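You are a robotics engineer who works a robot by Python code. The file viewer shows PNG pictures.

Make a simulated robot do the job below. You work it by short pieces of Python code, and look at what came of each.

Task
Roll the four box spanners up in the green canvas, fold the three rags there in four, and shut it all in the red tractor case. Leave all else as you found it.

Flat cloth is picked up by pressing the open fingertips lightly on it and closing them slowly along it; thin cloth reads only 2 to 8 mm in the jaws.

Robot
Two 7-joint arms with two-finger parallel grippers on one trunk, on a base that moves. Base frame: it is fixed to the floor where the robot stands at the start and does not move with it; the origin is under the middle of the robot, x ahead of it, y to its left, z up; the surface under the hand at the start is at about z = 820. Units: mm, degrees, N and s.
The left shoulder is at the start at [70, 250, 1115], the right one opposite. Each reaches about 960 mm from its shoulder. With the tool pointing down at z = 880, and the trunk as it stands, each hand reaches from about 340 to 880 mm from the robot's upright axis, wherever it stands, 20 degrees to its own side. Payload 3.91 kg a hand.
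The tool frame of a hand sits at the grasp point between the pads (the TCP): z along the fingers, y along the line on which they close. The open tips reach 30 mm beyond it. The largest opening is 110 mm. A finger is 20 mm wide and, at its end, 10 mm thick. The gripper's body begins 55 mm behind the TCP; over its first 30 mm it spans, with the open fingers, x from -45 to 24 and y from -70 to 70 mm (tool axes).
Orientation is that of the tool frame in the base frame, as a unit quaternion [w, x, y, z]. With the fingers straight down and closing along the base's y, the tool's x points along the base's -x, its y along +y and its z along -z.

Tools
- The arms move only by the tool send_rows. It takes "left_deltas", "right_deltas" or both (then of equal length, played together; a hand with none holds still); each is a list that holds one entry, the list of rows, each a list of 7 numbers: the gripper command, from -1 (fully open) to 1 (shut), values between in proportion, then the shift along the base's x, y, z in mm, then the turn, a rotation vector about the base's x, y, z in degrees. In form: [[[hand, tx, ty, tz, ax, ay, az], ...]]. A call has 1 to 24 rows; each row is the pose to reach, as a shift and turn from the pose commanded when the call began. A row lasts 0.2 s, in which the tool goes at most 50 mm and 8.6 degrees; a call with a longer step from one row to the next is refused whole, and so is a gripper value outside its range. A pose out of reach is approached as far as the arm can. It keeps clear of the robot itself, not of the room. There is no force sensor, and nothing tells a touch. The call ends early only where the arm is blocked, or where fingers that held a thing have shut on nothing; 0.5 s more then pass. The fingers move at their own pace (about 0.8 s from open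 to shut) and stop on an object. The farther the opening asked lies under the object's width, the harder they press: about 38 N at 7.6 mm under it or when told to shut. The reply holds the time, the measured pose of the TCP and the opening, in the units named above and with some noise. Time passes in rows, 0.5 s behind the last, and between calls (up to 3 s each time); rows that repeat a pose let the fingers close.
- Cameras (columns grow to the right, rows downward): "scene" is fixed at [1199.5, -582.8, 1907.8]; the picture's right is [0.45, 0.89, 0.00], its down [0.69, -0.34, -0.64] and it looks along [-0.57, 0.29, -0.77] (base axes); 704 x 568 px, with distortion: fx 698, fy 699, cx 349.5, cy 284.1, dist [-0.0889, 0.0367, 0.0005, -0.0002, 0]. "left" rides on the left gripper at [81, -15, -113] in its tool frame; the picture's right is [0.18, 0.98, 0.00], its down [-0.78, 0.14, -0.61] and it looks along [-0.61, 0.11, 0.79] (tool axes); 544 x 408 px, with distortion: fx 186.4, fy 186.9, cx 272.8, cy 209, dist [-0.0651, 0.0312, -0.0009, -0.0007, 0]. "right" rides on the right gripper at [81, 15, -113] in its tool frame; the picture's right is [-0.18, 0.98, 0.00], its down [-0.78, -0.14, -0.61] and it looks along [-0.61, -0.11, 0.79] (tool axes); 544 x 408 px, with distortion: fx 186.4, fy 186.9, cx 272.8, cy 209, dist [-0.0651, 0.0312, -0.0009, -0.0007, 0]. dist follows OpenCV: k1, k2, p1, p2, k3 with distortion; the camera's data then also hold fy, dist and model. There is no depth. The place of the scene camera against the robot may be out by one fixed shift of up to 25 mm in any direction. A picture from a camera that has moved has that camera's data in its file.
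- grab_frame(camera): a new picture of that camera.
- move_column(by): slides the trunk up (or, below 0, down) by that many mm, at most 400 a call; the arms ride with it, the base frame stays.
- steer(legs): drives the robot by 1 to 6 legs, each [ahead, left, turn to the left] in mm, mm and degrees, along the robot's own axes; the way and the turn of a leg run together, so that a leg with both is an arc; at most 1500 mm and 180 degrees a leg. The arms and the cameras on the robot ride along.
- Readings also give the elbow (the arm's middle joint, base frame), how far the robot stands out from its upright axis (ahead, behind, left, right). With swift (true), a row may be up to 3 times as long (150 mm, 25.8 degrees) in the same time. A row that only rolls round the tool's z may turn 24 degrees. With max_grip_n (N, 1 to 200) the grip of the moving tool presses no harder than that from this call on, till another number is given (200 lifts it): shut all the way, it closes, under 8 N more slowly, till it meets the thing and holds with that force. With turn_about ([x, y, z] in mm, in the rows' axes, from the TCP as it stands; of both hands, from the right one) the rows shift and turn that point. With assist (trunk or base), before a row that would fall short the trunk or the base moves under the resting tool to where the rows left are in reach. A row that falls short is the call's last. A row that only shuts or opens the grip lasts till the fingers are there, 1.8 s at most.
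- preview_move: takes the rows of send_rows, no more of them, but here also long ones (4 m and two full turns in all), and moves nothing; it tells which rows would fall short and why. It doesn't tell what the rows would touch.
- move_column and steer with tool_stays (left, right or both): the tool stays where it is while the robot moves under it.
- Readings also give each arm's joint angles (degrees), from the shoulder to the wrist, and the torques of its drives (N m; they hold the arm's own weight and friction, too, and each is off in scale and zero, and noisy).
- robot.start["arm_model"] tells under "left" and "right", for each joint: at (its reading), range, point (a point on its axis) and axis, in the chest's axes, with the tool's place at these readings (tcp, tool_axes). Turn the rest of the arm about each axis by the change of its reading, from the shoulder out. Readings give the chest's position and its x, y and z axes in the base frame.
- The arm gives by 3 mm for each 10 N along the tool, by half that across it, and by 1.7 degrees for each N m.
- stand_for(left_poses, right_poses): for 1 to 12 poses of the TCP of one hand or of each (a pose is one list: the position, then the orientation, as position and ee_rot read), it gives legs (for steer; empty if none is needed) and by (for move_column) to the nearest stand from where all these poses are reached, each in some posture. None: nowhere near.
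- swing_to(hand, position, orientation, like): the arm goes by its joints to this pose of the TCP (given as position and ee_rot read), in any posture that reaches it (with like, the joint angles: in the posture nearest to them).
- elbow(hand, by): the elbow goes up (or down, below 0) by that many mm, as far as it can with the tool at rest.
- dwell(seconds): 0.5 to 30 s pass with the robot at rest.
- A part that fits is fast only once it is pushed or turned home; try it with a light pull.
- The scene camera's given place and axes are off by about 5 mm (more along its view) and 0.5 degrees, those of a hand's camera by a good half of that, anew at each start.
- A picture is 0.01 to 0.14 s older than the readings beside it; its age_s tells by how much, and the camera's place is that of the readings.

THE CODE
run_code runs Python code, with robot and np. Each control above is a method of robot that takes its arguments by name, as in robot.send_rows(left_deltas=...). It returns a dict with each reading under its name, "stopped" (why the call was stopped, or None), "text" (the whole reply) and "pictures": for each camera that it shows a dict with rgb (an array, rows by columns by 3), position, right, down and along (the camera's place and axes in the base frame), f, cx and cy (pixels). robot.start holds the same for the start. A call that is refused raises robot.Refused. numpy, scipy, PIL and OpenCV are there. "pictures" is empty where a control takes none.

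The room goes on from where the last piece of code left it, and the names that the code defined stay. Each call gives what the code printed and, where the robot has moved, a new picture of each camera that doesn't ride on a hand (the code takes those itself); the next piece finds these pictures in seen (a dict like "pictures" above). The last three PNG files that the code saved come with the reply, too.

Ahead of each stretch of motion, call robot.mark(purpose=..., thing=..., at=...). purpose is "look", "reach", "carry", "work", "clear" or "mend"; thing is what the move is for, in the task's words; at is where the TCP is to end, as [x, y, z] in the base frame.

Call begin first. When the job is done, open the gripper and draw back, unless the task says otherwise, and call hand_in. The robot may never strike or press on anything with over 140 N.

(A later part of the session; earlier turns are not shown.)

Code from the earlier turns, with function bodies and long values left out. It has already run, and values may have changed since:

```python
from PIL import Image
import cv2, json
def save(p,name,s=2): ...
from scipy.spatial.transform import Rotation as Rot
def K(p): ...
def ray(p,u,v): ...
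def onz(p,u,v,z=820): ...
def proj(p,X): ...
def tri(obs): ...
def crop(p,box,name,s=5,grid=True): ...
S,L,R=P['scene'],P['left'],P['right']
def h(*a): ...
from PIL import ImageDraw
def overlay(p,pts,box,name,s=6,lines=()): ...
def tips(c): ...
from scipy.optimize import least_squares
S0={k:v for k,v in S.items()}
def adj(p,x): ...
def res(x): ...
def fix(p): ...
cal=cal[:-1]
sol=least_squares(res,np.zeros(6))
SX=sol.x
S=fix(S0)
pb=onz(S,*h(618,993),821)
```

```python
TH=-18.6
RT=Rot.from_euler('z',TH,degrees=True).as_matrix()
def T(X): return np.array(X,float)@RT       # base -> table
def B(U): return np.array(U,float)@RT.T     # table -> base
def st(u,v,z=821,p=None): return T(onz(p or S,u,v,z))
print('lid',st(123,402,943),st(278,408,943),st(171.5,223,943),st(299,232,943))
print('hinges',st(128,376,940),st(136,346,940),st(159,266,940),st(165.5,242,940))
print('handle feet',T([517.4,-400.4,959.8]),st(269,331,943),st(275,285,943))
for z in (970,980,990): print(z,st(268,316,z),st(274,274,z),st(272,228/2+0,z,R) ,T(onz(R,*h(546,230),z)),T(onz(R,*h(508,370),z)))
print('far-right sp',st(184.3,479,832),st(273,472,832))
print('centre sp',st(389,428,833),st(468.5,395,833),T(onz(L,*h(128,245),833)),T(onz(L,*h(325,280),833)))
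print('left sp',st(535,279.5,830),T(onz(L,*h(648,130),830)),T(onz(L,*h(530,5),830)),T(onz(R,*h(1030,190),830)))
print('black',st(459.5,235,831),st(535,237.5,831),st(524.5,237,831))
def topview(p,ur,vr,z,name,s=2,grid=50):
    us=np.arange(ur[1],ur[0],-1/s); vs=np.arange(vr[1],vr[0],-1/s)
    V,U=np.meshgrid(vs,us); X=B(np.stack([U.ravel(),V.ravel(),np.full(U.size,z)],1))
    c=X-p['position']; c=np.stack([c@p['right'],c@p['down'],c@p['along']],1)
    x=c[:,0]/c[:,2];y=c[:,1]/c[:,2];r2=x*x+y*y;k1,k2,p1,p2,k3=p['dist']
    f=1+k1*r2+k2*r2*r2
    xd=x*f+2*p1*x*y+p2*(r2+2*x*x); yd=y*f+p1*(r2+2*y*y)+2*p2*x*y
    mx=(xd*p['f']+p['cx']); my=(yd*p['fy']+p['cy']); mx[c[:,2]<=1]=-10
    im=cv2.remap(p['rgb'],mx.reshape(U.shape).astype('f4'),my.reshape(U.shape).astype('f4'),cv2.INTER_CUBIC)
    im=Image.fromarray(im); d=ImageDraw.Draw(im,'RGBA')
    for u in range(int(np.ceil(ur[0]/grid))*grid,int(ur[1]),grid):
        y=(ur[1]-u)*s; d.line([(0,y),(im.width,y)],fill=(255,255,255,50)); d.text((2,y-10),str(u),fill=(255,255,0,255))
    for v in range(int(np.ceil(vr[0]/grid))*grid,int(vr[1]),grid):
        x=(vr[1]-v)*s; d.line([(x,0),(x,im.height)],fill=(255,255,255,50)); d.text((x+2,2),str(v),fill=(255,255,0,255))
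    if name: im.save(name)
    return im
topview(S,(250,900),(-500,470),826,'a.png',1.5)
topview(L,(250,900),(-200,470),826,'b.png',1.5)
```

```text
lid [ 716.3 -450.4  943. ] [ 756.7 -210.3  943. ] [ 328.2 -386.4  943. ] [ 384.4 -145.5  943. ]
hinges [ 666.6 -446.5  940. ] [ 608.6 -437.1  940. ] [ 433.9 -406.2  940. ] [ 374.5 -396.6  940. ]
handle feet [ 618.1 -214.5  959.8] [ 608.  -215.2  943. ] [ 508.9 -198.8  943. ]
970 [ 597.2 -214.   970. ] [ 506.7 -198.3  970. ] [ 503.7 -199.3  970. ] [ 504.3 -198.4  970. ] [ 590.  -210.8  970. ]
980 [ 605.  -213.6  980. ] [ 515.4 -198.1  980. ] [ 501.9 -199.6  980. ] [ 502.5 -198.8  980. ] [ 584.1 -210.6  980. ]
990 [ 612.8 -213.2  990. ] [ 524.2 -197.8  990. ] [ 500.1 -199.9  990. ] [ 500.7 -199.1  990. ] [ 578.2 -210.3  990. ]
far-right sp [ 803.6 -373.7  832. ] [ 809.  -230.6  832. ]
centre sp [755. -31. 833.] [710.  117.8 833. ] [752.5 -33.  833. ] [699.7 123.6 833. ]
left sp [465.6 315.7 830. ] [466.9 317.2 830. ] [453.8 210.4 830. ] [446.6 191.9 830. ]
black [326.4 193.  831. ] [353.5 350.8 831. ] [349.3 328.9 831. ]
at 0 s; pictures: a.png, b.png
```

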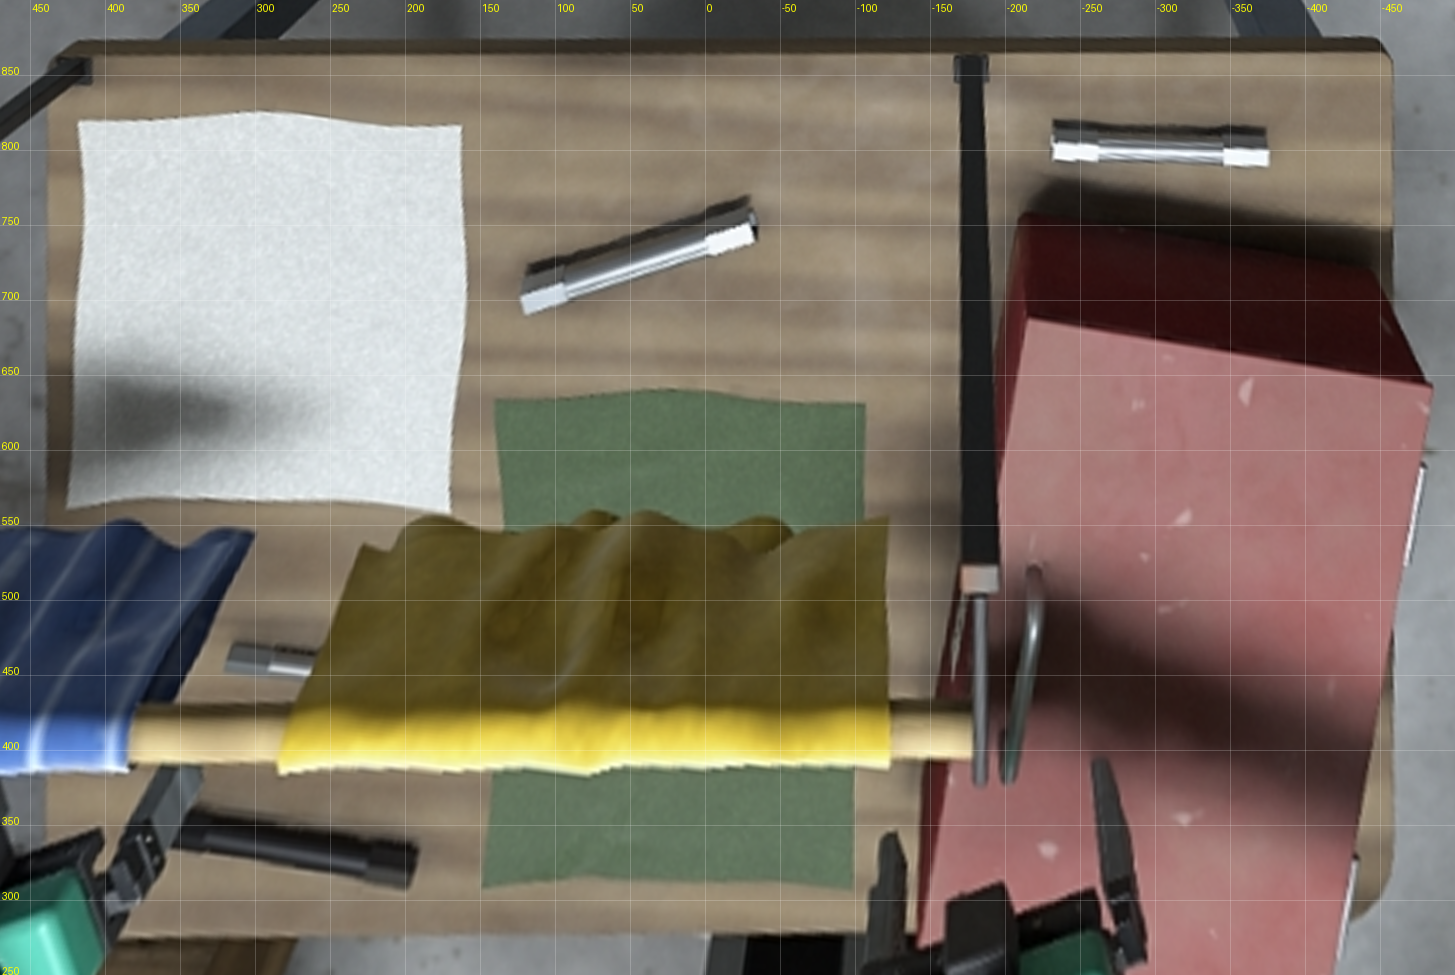

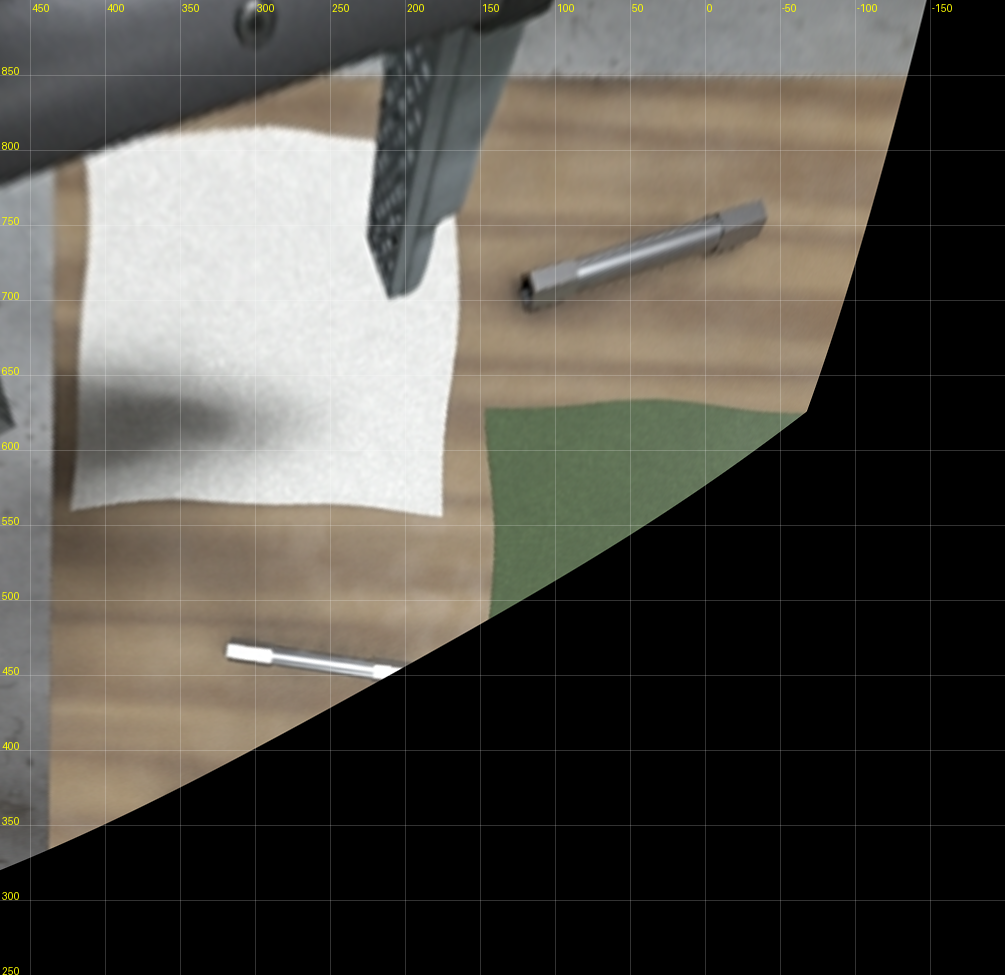

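```python
AM=robot.start['arm_model']
def q2R(q): return Rot.from_quat([q[1],q[2],q[3],q[0]]).as_matrix()
def R2q(Rm):
    x,y,z,w=Rot.from_matrix(Rm).as_quat(); return [float(w),float(x),float(y),float(z)]
def fk(hand,q):
    m=AM[hand]; Rm=np.eye(3); t=np.zeros(3); pts=[];axs=[]
    for i in range(7):
        p=np.array(m['point'][i]); a=np.array(m['axis'][i]); a=a/np.linalg.norm(a)
        pts.append(Rm@p+t); axs.append(Rm@a)
        Ri=Rot.from_rotvec(a*np.radians(q[i]-m['at'][i])).as_matrix()
        t=Rm@(p-Ri@p)+t; Rm=Rm@Ri
    return Rm@np.array(m['tcp'])+t, Rm@np.array(m['tool_axes']).T, np.array(pts),np.array(axs)
def ik(hand,p,Rm,q0,qrest=None,it=60):
    q=np.array(q0,float); rng=np.array(AM[hand]['range'])
    for k in range(it):
        x,Rc,pts,axs=fk(hand,q)
        e=np.concatenate([p-x,Rot.from_matrix(Rm@Rc.T).as_rotvec()*300])
        J=np.concatenate([np.cross(axs,x-pts).T,axs.T*300])
        n=np.linalg.norm(e)
        if n<0.05: break
        if n>40: e*=40/n
        dq=J.T@np.linalg.solve(J@J.T+25*np.eye(6),e)
        q=np.clip(q+np.degrees(dq),rng[:,0]+1,rng[:,1]-1)
    return q,n
RD=np.array([[-1,0,0],[0,1,0],[0,0,-1.]])
def ori(yaw=0,pitch=0,roll=0):
    # table frame. yaw about z; pitch>0: hand body leans away (+u); roll>0: body leans to the right (-v)
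    return Rot.from_euler('x',roll,degrees=True).as_matrix()@Rot.from_euler('y',pitch,degrees=True).as_matrix()@Rot.from_euler('z',yaw,degrees=True).as_matrix()@RD
st0=robot.start
for hand,p in (('left',L),('right',R)):
    Rm=q2R(st0[hand+'_ee_rot']); c=np.array(st0[hand+'_position'])
    pts=[c+Rm@[dx,sy*dy,30] for dx in(-10,10) for sy in(-1,1) for dy in(55,65)]
    overlay(p,pts,(160,140,400,250),hand+'.png',6)
    def ontool(u,v,x):
        o,d=ray(p,u,v); o=Rm.T@(o-c); d=Rm.T@d; return o+d*(x-o[0])/d[0]
    if hand=='right':
        print([ontool(*h(*a),24) for a in[(262,577),(870,515),(300,495),(820,433),(160,760),(998,730),(265,590),(840,528)]])
```

```text
[array([ 24. , -51.5, -75.8]), array([ 24. ,  59.1, -76. ]), array([ 24. , -55.4, -54.4]), array([ 24. ,  62.3, -56. ]), array([  24. ,  -48.1, -101.5]), array([  24. ,   53.3, -101.8]), array([ 24. , -48.9, -78.6]), array([ 24. ,  53.4, -77.7])]
at 0 s; pictures: left.png, right.png
```

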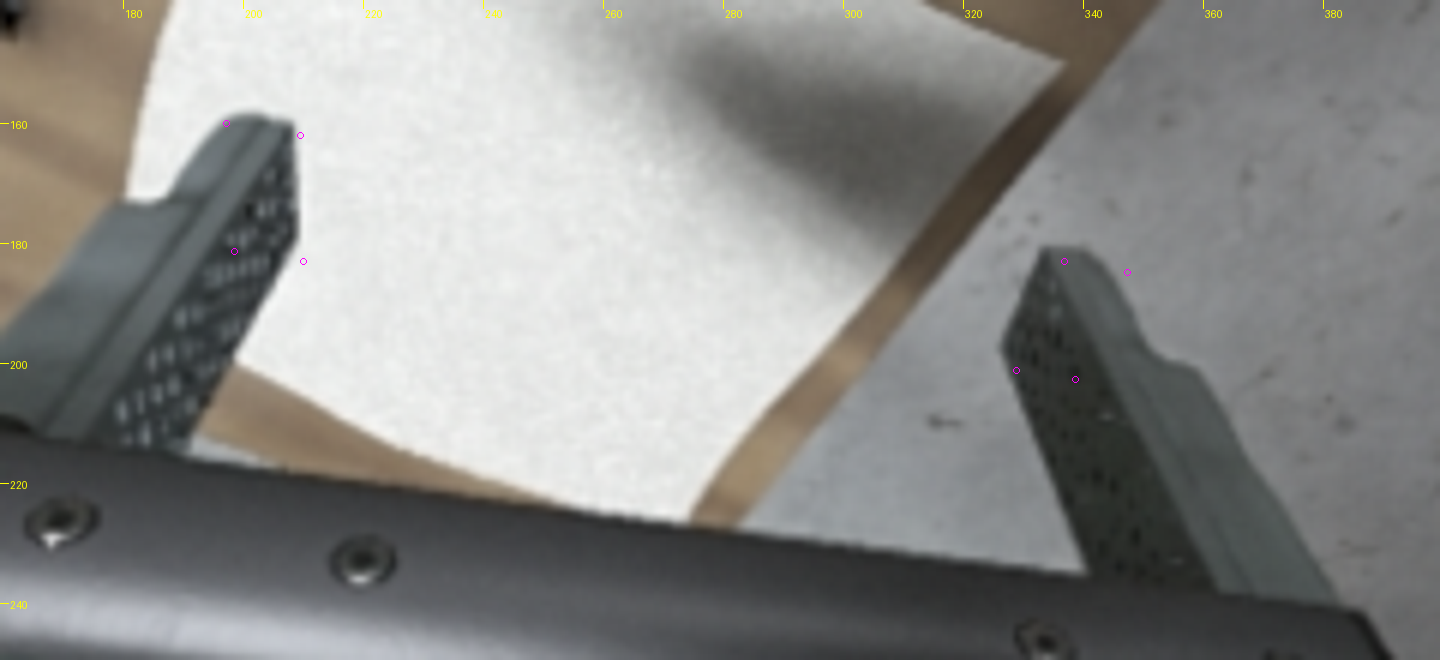

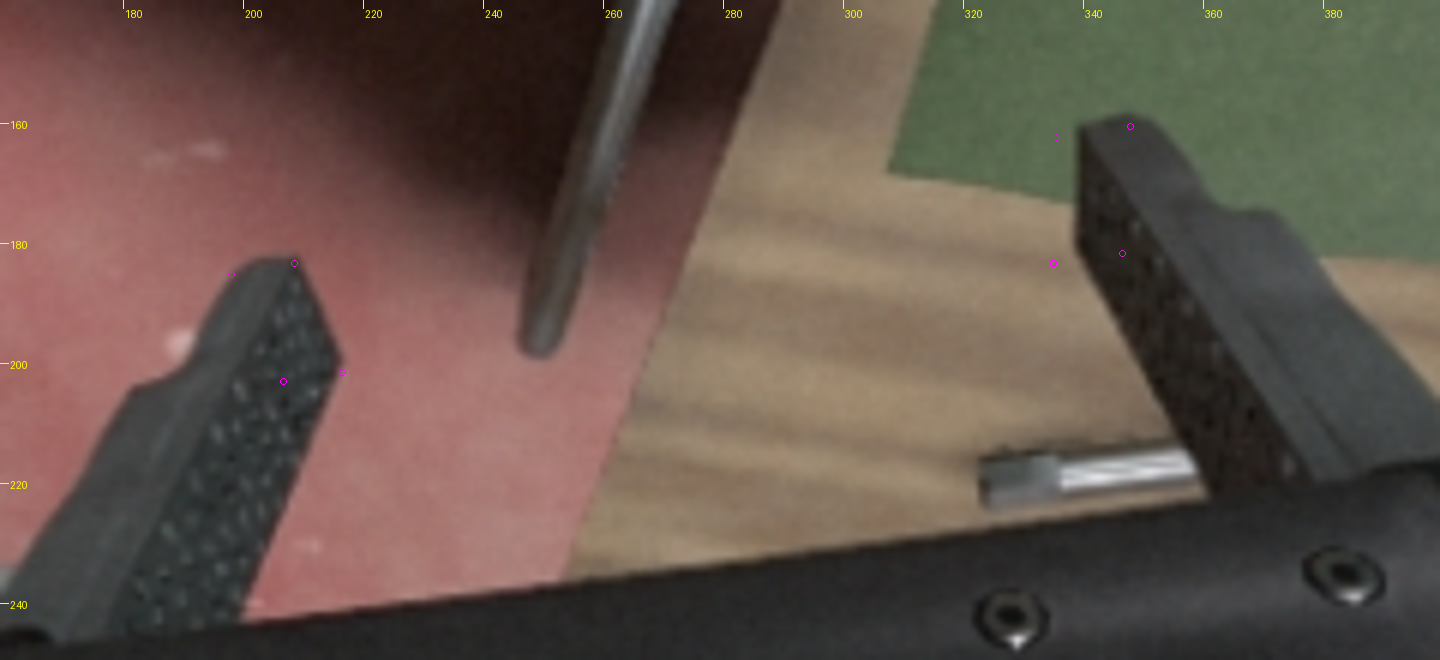

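```python
HC={}
obs={'left':[((10,-55,30),(208.3,160.0)),((-10,-55,30),(209,179.5)),((10,55,30),(333.6,180.8)),((-10,55,30),(326.4,197.3))],
     'right':[((10,-55,30),(208.7,182.3)),((-10,-55,30),(216.5,199.5)),((10,55,30),(339,160.3)),((-10,55,30),(338.8,180.3))]}
def adjh(p,x):
    q=dict(p); A=np.stack([p['right'],p['down'],p['along']],1)
    q['position']=np.array(p['position'])+A@x[:3]
    A2=A@Rot.from_rotvec(np.radians(x[3:6])).as_matrix()
    q['right'],q['down'],q['along']=A2.T
    return q
for hand,p in (('left',L),('right',R)):
    Rm=q2R(st0[hand+'_ee_rot']); c=np.array(st0[hand+'_position'])
    f=lambda x:np.concatenate([(proj(adjh(p,x),c+Rm@X)[0]-uv)/0.6 for X,uv in obs[hand]]+[x[:3]/2.,x[3:]/0.3])
    s=least_squares(f,np.zeros(6)); HC[hand]=s.x; print(hand,np.round(s.x,2).tolist(),s.fun[:8])
def grab(c):
    global RS
    r=robot.grab_frame(camera=c); p=r['pictures'][c]
    return fix(p) if c=='scene' else adjh(p,HC[c])
Lc,Rc=adjh(L,HC['left']),adjh(R,HC['right'])
print(T(tri([(Lc,*h(431,146)),(Rc,*h(896,314))])[0]),T(tri([(Lc,*h(372,215)),(Rc,*h(829,371))])[0]))
RS=dict(robot.start)
def meas(hand,r=None,ref=None):
    r=r or RS
    p=T(r[hand+'_position']); Rm=RT.T@q2R(r[hand+'_ee_rot'])@RD.T
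    roll,pitch,yaw=Rot.from_matrix(Rm).as_euler('XYZ',degrees=True)
    if ref is None and hand in CMD: ref=CMD[hand][3]
    if ref is not None: yaw+=360*round((ref-yaw)/360)
    return np.array([*p,yaw,pitch,roll,r[hand+'_finger_gap']])
CMD={}
def sync(hands=('left','right')):
    for hd in hands:
        m=meas(hd)
        if hd in CMD: m[6]=CMD[hd][6]
        CMD[hd]=m
def show():
    for hd in('left','right'):
        print(hd,'meas',meas(hd),'cmd',CMD[hd],'\n   q',RS[hd+'_joint angles'],'elbow',T(RS[hd+'_elbow']),'tq',RS[hd+'_joint torques'])
    print('t',RS['clock'],'chest',T(RS['chest position']),'base',RS['robot x, y, heading'])
def plan(hand,wps,smooth=0.4,start=None):
    """wps: dicts with u,v,z,yaw,pitch,roll,gap and sp (mm/s) or t (s). returns states at 0.2 s"""
    cur=(CMD[hand] if start is None else start).copy(); ts=[0];xs=[cur.copy()]
    for w in wps:
        n=cur.copy()
        for i,k in enumerate(['u','v','z','yaw','pitch','roll','gap']):
            if k in w: n[i]=w[k]
        ang=np.degrees(Rot.from_matrix(ori(*n[3:6])@ori(*cur[3:6]).T).magnitude()); ang=max(ang,abs(n[3]-cur[3]))
        t=max(np.linalg.norm(n[:3]-cur[:3])/w.get('sp',220),ang/39,w.get('t',0),0.02)
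        ts.append(ts[-1]+t); xs.append(n); cur=n
    ts=np.array(ts);xs=np.array(xs)
    N=int(np.ceil((ts[-1]+smooth)/0.2-1e-6)); out=[]
    for k in range(1,N+1):
        tt=k*0.2-np.linspace(0,smooth,21)
        out.append([np.interp(tt,ts,xs[:,i]).mean() for i in range(7)])
    return np.array(out)
def rows(hand,X,c=None):
    c=CMD[hand] if c is None else c; R0=RT@ori(*c[3:6]); out=[]
    for x in X:
        rv=Rot.from_matrix(RT@ori(*x[3:6])@R0.T).as_rotvec(degrees=True)
        out.append([float(np.clip(1-2*x[6]/110,-1,1)),*map(float,B(x[:3]-c[:3])),*map(float,rv)])
    return out
def pad(Xs):
    n=max(len(x) for x in Xs.values())
    return {k:np.concatenate([x,np.repeat(x[-1:],n-len(x),0)]) for k,x in Xs.items()},n
def play(left=None,right=None,quiet=False,**kw):
    global RS
    Xs,n=pad({k:x for k,x in(('left',left),('right',right)) if x is not None})
    for a in range(0,n,24):
        r=robot.send_rows(**{k+'_deltas':[rows(k,x[a:a+24])] for k,x in Xs.items()},**kw)
        RS=r
        for k,x in Xs.items(): CMD[k]=x[a:a+24][-1].copy()
        if r['stopped']:
            print('STOPPED',r['stopped']); print(r['text']); show(); return False
    if not quiet: print(n,'rows'); show()
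    return True
def go(left=None,right=None,smooth=0.4,**kw):
    return play(None if left is None else plan('left',left,smooth),None if right is None else plan('right',right,smooth),**kw)
def prev(left=None,right=None):
    Xs,n=pad({k:x for k,x in(('left',left),('right',right)) if x is not None})
    idx=np.unique(np.linspace(0,n-1,min(n,24)).round().astype(int))
    r=robot.preview_move(**{k+'_deltas':[rows(k,x[idx])] for k,x in Xs.items()})
    print(r['text'][:700])
def mark(purpose,thing,at): robot.mark(purpose=purpose,thing=thing,at=[float(round(a)) for a in B(at[:3])])
def sim(hand,X,chest=None,q0=None,every=3):
    # joint-space forecast with the robot squared to the bench
    ch=T(RS['chest position']) if chest is None else np.array(chest,float)
    q=np.array(RS[hand+'_joint angles'] if q0 is None else q0,float)
    for i,x in enumerate(X):
        q,e=ik(hand,x[:3]-ch,ori(*x[3:6]),q)
        if i%every==0 or i==len(X)-1: print(x[:6],'q',q.round(),'err',round(e,1),'elbow',(fk(hand,q)[2][3]+ch).round())
    return q
CMD={'left':np.array([649,94,1065,0,0,0,110.]),'right':np.array([463,-357,1067,0,0,0,110.])}
sim('right',plan('right',[dict(u=810,v=-302,z=1010,yaw=-92,pitch=4),dict(z=855)]),chest=[14,0,1114.5])
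print()
sim('left',plan('left',[dict(u=342,v=275,z=930,yaw=-100),dict(z=855),dict(u=440,v=22),dict(u=324,v=117)]),chest=[14,0,1114.5])
```

```text
left [1.56, 2.36, -2.54, -0.2, 0.1, 0.04] [ 0.1 -1.1 -0.1  1.2  0.6 -1.2 -0.3  1.5]
right [-1.29, 0.87, 3.65, -0.14, -0.08, 0.1] [ 0.1 -1.3  0.9  1.  -0.2 -1.1 -0.9  1.6]
[558.6 176.6 817.8] [631.2 146.9 818.4]
[ 470.7 -355.8 1065.7   -2.     0.1    0. ] q [ 125.   69. -108.  118.  -72.   97. -130.] err 0.0 elbow [ 213. -616. 1202.]
[ 551.2 -343.  1052.5  -23.4    1.     0. ] q [ 121.   59. -111.  105.  -73.   93. -113.] err 0.0 elbow [ 273. -583. 1224.]
[ 639.4 -329.  1038.   -46.8    2.     0. ] q [ 116.   48. -113.   88.  -71.   90.  -97.] err 0.0 elbow [ 336. -532. 1234.]
[ 727.6 -315.1 1023.5  -70.1    3.     0. ] q [ 111.   35. -114.   66.  -68.   89.  -83.] err 0.0 elbow [ 399. -464. 1228.]
[ 804.9 -302.8  994.6  -90.7    3.9    0. ] q [ 102.   20. -115.   37.  -66.   92.  -76.] err 0.0 elbow [ 454. -371. 1191.]
[ 810.  -302.   874.8  -92.     4.     0. ] q [  93.   19. -116.   35.  -67.   83.  -76.] err 0.0 elbow [ 463. -363. 1129.]
[ 810. -302.  855.  -92.    4.    0.] q [  91.   19. -116.   34.  -67.   81.  -76.] err 0.0 elbow [ 465. -360. 1117.]

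[ 642.7   97.7 1062.2   -2.     0.     0. ] q [103.  25. -90.  84. 102. -97.  57.] err 0.0 elbow [ 440.  404. 1202.]
[ 577.2  136.4 1033.4  -23.4    0.     0. ] q [101.  35. -89. 101. 101. -96.  43.] err 0.0 elbow [ 411.  465. 1183.]
[ 505.3  178.7 1001.8  -46.8    0.     0. ] q [ 99.  46. -89. 117.  99. -94.  25.] err 0.0 elbow [ 371.  523. 1161.]
[433.5 221.1 970.2 -70.2   0.    0. ] q [ 96.  56. -89. 131.  97. -93.   5.] err 0.0 elbow [ 318.  572. 1141.]
[361.9 263.2 938.2 -93.5   0.    0. ] q [ 93.  68. -90. 143.  93. -91. -19.] err 1.3 elbow [ 247.  615. 1123.]
[ 350.8  252.3  858.5 -100.     0.     0. ] q [ 83.  66. -98. 143.  77. -84. -21.] err 6.5 elbow [ 259.  609. 1091.]
[ 397.2  132.4  855.  -100.     0.     0. ] q [ 83.  42. -96. 133.  79. -86.  -8.] err 0.0 elbow [ 390.  502. 1074.]
[ 423.    39.6  855.  -100.     0.     0. ] q [ 83.  26. -94. 122.  81. -87.  -4.] err 0.0 elbow [ 445.  409. 1067.]
[ 334.7  108.3  855.  -100.     0.     0. ] q [ 82.  36. -97. 140.  77. -88.   5.] err 0.0 elbow [ 411.  470. 1064.]
[ 324.  117.  855. -100.    0.    0.] q [ 81.  37. -97. 142.  76. -88.   6.] err 0.0 elbow [ 406.  478. 1064.]
at 0 s; pictures: none, as the robot has not moved
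```

```python
robot.mark(purpose='reach',thing='box spanners',at=[668,-540,990])
RS=robot.steer(legs=[[30,-4,-18.6]])
print(RS['stopped']); CMD={}; sync()
for k in CMD: CMD[k][6]=110
show()
XL=plan('left',[dict(u=675,v=50,z=950,yaw=-55,pitch=-6,roll=0,gap=50),dict(u=715,v=44,z=905,yaw=-72.5,pitch=-6,sp=120)])
XR=plan('right',[dict(u=760,v=-310,z=1030,yaw=-80,pitch=3,roll=0,gap=44),dict(u=811,v=-302,z=990,yaw=-93,pitch=3,sp=150)])
prev(XL,XR); sim('left',XL); sim('right',XR)
```

```text
None
left meas [ 673.7   91.5 1065.7   -0.     0.4   -0.2  110. ] cmd [ 673.7   91.5 1065.7   -0.     0.4   -0.2  110. ] 
   q [104.0, 24.4, -89.7, 82.1, 102.1, -97.5, 58.7] elbow [ 463.9  395.8 1205. ] tq [22.45, 0.22, 10.02, -2.5, 0.05, 0.03, 0.07]
right meas [ 484.7 -359.  1067.3   -0.3    0.3    0.5  110. ] cmd [ 484.7 -359.  1067.3   -0.3    0.3    0.5  110. ] 
   q [125.8, 70.2, -107.7, 119.5, -71.4, 98.1, -131.2] elbow [ 224.7 -620.7 1200. ] tq [13.7, -7.22, 8.62, -2.99, -0.16, -0.14, 0.0]
t 1.5 chest [  34.2   -0.2 1114.7] base [27.9, -10.1, -18.9]
every row is in reach
[ 673.8   89.9 1061.4   -2.1    0.2   -0.2] q [103.  23. -90.  81. 102. -97.  56.] err 0.0 elbow [ 465.  392. 1201.]
[ 674.3   73.9 1016.8  -23.3   -2.3   -0.1] q [100.  23. -91.  84.  97. -93.  38.] err 0.0 elbow [ 471.  388. 1178.]
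[674.8  56.4 967.8 -46.5  -5.   -0. ] q [ 96.  22. -93.  86.  91. -88.  17.] err 0.0 elbow [ 477.  380. 1155.]
[704.6  45.6 916.7 -67.9  -6.    0. ] q [ 92.  18. -95.  79.  88. -83.  -7.] err 0.0 elbow [ 486.  357. 1128.]
[715.   44.  905.  -72.5  -6.    0. ] q [ 91.  17. -95.  76.  87. -82. -13.] err 0.0 elbow [ 488.  350. 1122.]
[ 491.8 -357.8 1066.3   -2.3    0.4    0.5] q [ 125.   70. -108.  118.  -72.   97. -130.] err 0.0 elbow [ 232. -617. 1202.]
[ 565.5 -344.7 1056.4  -23.7    1.1    0.4] q [ 121.   60. -111.  106.  -72.   93. -113.] err 0.0 elbow [ 288. -586. 1223.]
[ 646.2 -330.3 1045.4  -47.1    1.9    0.2] q [ 117.   49. -113.   90.  -71.   90.  -96.] err 0.0 elbow [ 347. -540. 1236.]
[ 727.  -315.9 1034.5  -70.4    2.7    0.1] q [ 113.   38. -114.   71.  -69.   89.  -80.] err 0.0 elbow [ 404. -480. 1236.]
[ 799.2 -303.8  999.2  -90.     3.     0. ] q [ 106.   26. -115.   50.  -66.   89.  -70.] err 0.0 elbow [ 455. -410. 1208.]
[ 811. -302.  990.  -93.    3.    0.] q [ 104.   24. -115.   45.  -66.   89.  -70.] err 0.0 elbow [ 463. -396. 1199.]
at 2 s; pictures: scene
```

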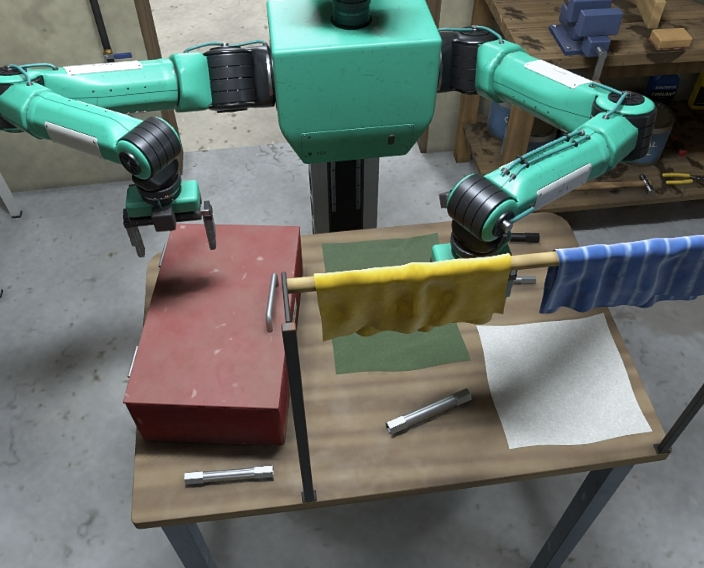

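```python
XR=plan('right',[dict(u=740,v=-322,z=1030,yaw=-75,pitch=0,roll=0,gap=44),dict(u=800,v=-315,z=990,yaw=-92,sp=150)])
mark('reach','box spanners',XR[-1])
play(XL,XR)
PL,PR,PS=grab('left'),grab('right'),grab('scene')
save(PL,'left.png');save(PR,'right.png');crop(PS,(120,250,420,530),'a.png',4)
```

```text
14 rows
left meas [713.9  43.9 906.2 -72.6  -5.9  -0.   50. ] cmd [715.   44.  905.  -72.5  -6.    0.   50. ] 
   q [91.5, 18.2, -94.7, 78.2, 86.9, -83.0, -12.0] elbow [ 488.2  355.2 1123.1] tq [25.3, 1.73, 10.46, -1.42, -0.02, -0.1, 0.07]
right meas [ 798.7 -314.9  991.   -91.9    0.2   -0.    44.2] cmd [ 800. -315.  990.  -92.    0.    0.   44.] 
   q [106.3, 29.7, -113.8, 55.5, -69.7, 85.5, -66.3] elbow [ 443.4 -433.2 1207. ] tq [28.38, -1.65, 7.99, -3.26, 0.0, -0.11, -0.04]
t 5.6 chest [  35.7   -0.5 1114.5] base [27.9, -10.0, -18.8]
at 6 s; pictures: scene, left.png, right.png, a.png
```

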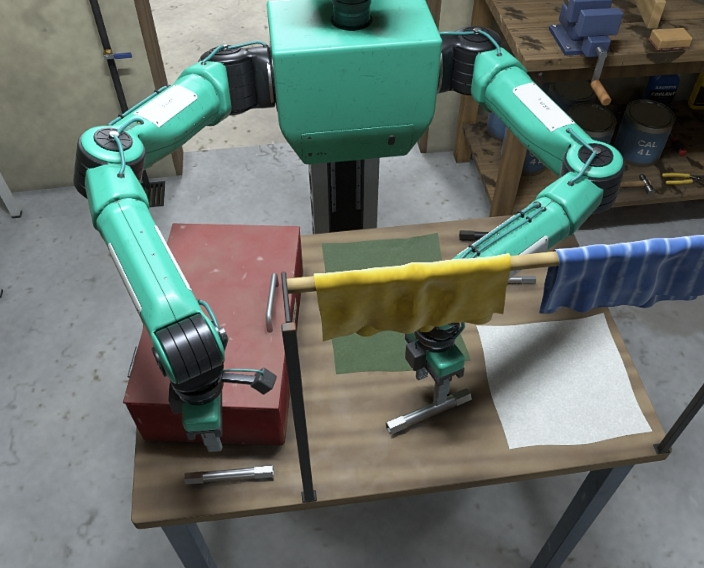

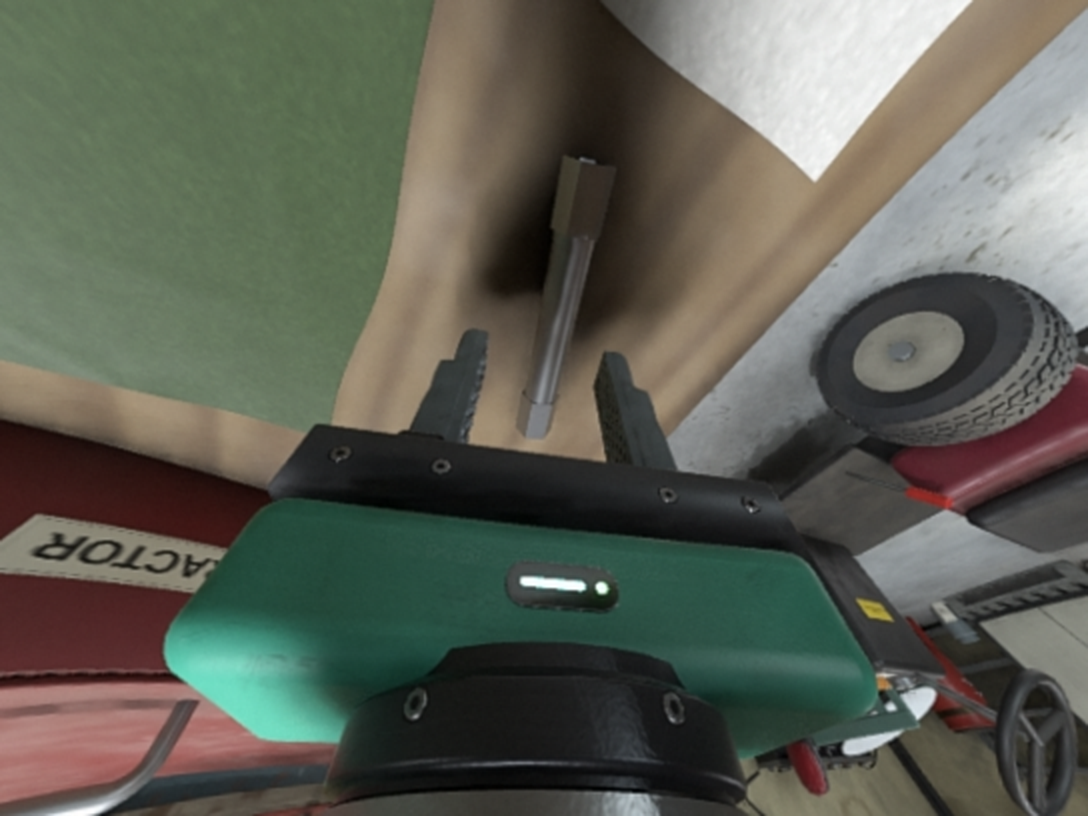

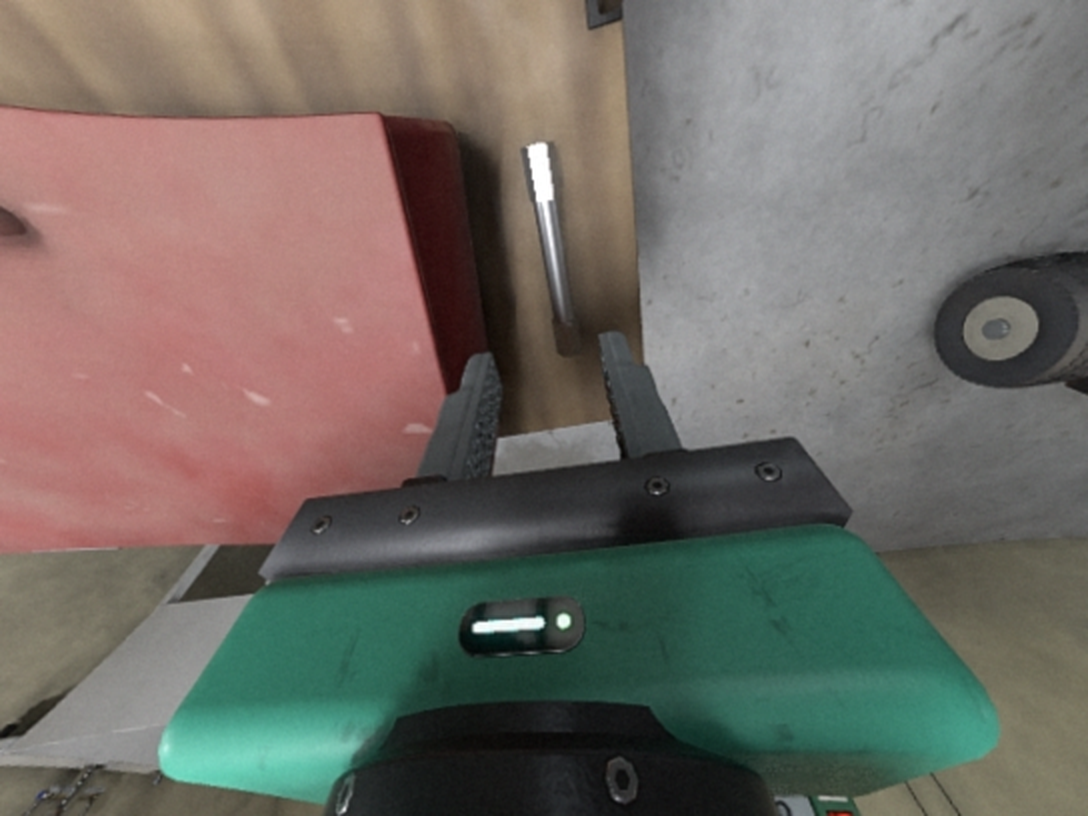

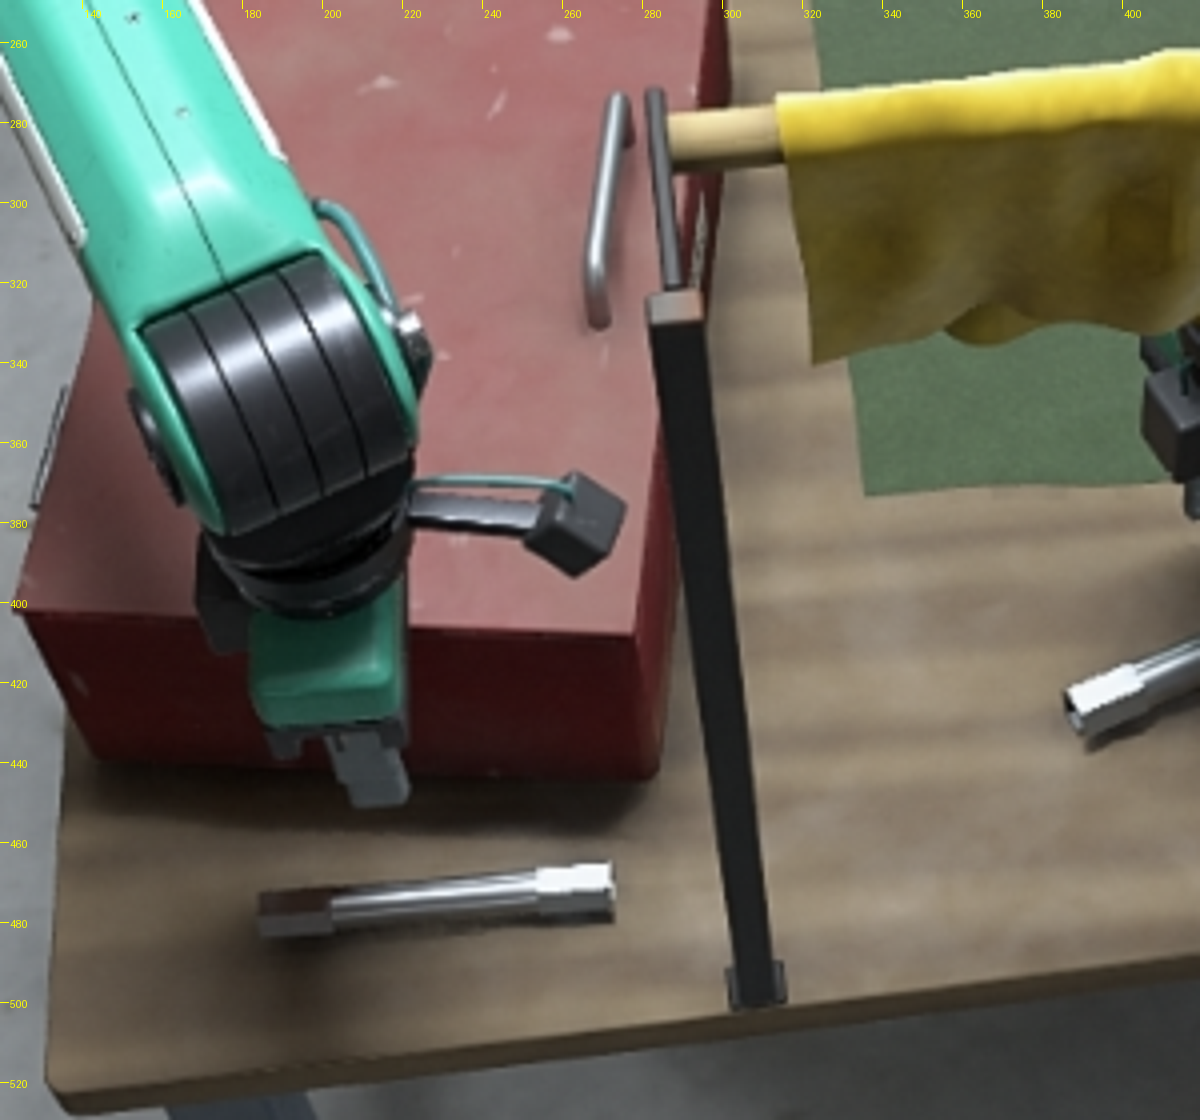

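```python
crop(PL,(240,60,330,230),'a.png',7); crop(PR,(240,55,320,190),'b.png',8)
for z in (829,832,835):
    print(z,'centre',T(onz(PL,*h(588,162),z)),T(onz(PL,*h(534,436),z)),'far',T(onz(PR,*h(537,146),z)),T(onz(PR,*h(568,353),z)))
print('tri centre',[ (T(a),b) for a,b in [tri([(PL,*h(588,162)),(S,468.5,395),(Lc,*h(325,280))]),tri([(PL,*h(534,432)),(S,389,428),(Lc,*h(128,245))]),tri([(PR,*h(537,146)),(S,273,472)]),tri([(PR,*h(568,350)),(S,184.3,479)])]])
print('white corner',[(T(a),b) for a,b in [tri([(PL,*h(815,182)),(S,*h(1019,898))])]], 'lid',[(T(a),b) for a,b in [tri([(PR,*h(380,113)),(S,278,408)])]])
print('lid edge',T(onz(PR,*h(380,113),942)),T(onz(PR,*h(445,395),942)),'post',T(onz(PR,*h(588,28),824)),T(onz(PR,*h(621,20),824)))
crop(PS,(375,375,485,445),'c.png',10)
```

```text
829 centre [706.3 115.9 829. ] [757.4 -38.3 829. ] far [ 806.5 -242.   829. ] [ 799.4 -383.4  829. ]
832 centre [705.7 115.9 832. ] [755.9 -35.8 832. ] far [ 806.6 -242.   832. ] [ 799.6 -381.8  832. ]
835 centre [705.  115.9 835. ] [754.5 -33.3 835. ] far [ 806.7 -241.9  835. ] [ 799.7 -380.2  835. ]
tri centre [(array([706.6, 119.1, 825. ]), [3.4, 1.3, 2.8]), (array([754.5, -31.6, 833.3]), [0.7, 0.8, 0.7]), (array([ 806. , -236.5,  825. ]), [5.6, 5.6]), (array([ 801.9, -375.8,  833.1]), [3.0, 3.0])]
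white corner [(array([814. , 163.6, 819.5]), [1.5, 1.5])] lid [(array([ 754.6, -214.5,  934.3]), [4.6, 4.6])]
lid edge [ 759.8 -219.3  942. ] [ 738.4 -332.8  942. ] post [ 844.3 -198.7  824. ] [ 861.6 -199.7  824. ]
at 6 s; pictures: a.png, b.png, c.png
```

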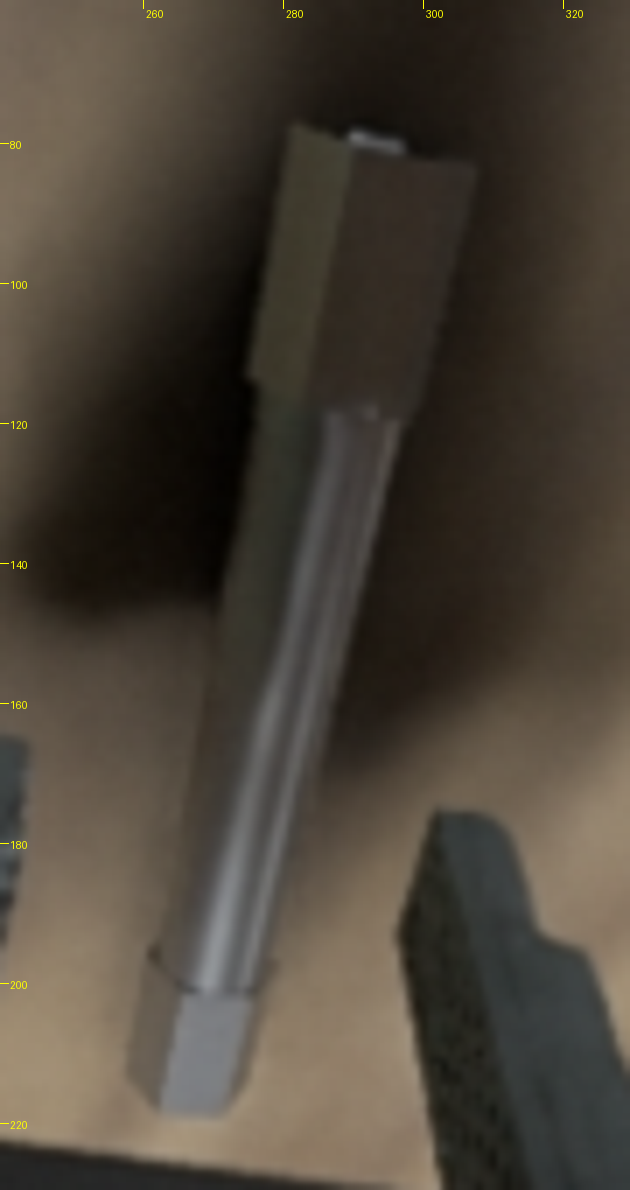

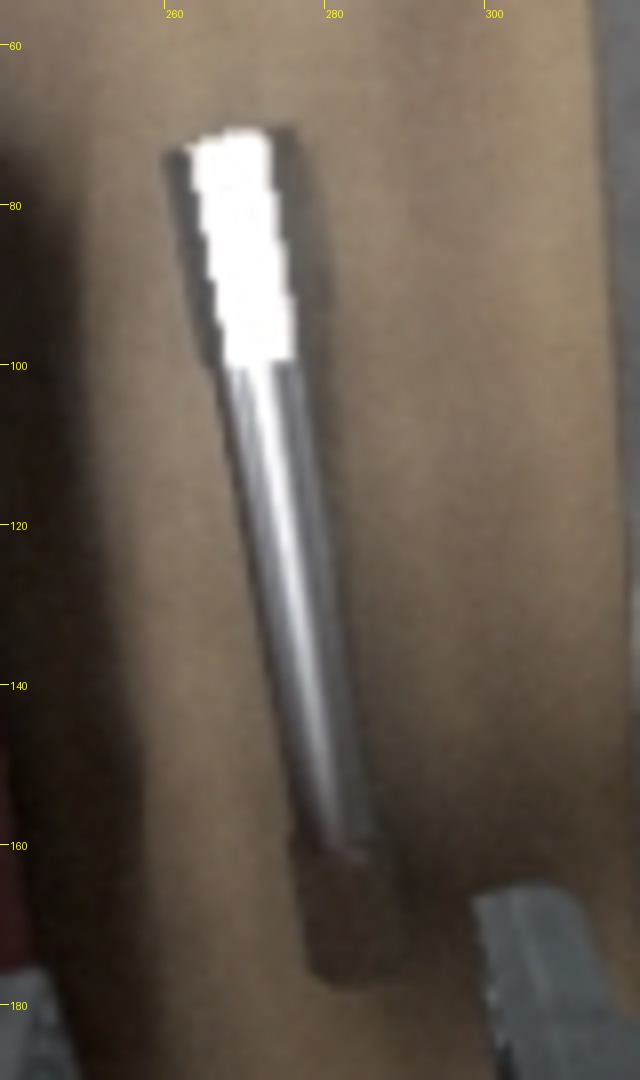

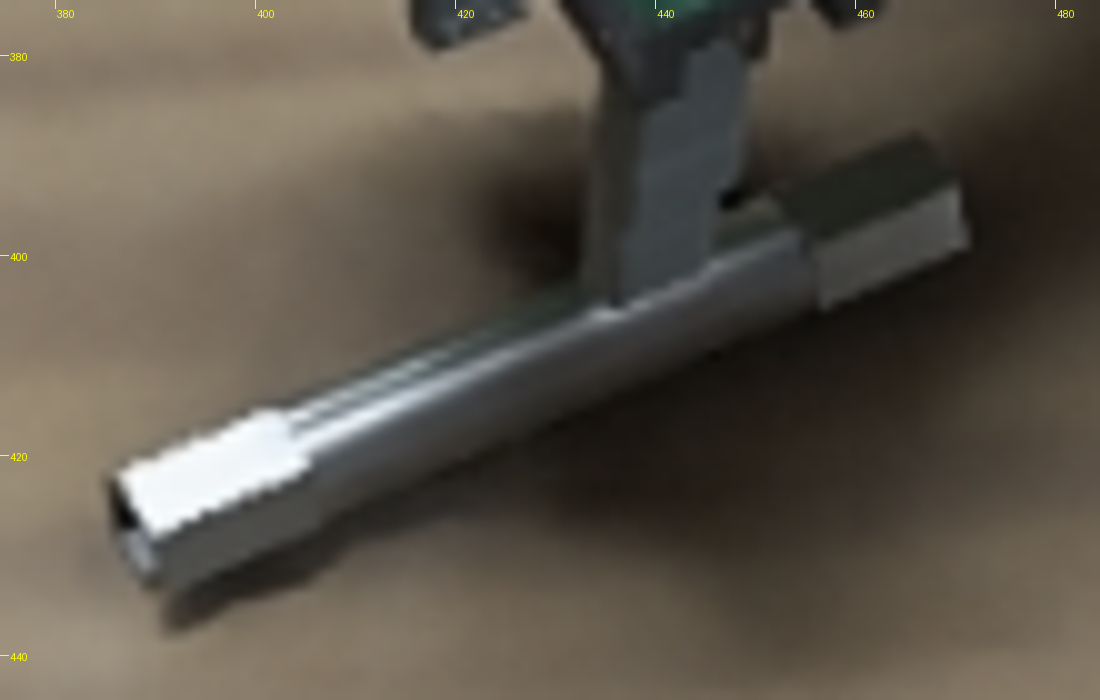

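```python
XL=plan('left',[dict(u=730,v=41,z=878,yaw=-71.7,pitch=-2,sp=100),dict(u=730.8,z=854.5,pitch=0,sp=60)])
XR=plan('right',[dict(u=808,v=-314,z=965,yaw=-93,pitch=2,sp=120),dict(u=806,z=875,sp=130),dict(z=854.5,sp=60)])
mark('reach','box spanners',XR[-1])
play(XL,XR)
PL,PR=grab('left'),grab('right')
save(PL,'left.png');save(PR,'right.png')
```

```text
9 rows
left meas [729.5  40.6 855.5 -71.8  -0.1  -0.2  50. ] cmd [730.8  41.  854.5 -71.7   0.    0.   50. ] 
   q [86.7, 14.5, -94.7, 68.4, 88.9, -83.2, -17.4] elbow [ 493.7  329.8 1091.1] tq [26.19, 1.76, 9.5, -1.04, 0.06, -0.17, 0.04]
right meas [ 804.6 -314.   855.3  -93.     2.    -0.    44.2] cmd [ 806.  -314.   854.5  -93.     2.     0.    44. ] 
   q [95.3, 27.2, -116.2, 51.0, -70.3, 76.6, -67.2] elbow [ 461.7 -418.6 1139. ] tq [29.64, 0.38, 7.3, -3.06, -0.07, -0.23, -0.02]
t 7.6 chest [  36.    -0.4 1114.4] base [27.9, -10.0, -18.8]
at 8 s; pictures: scene, left.png, right.png
```

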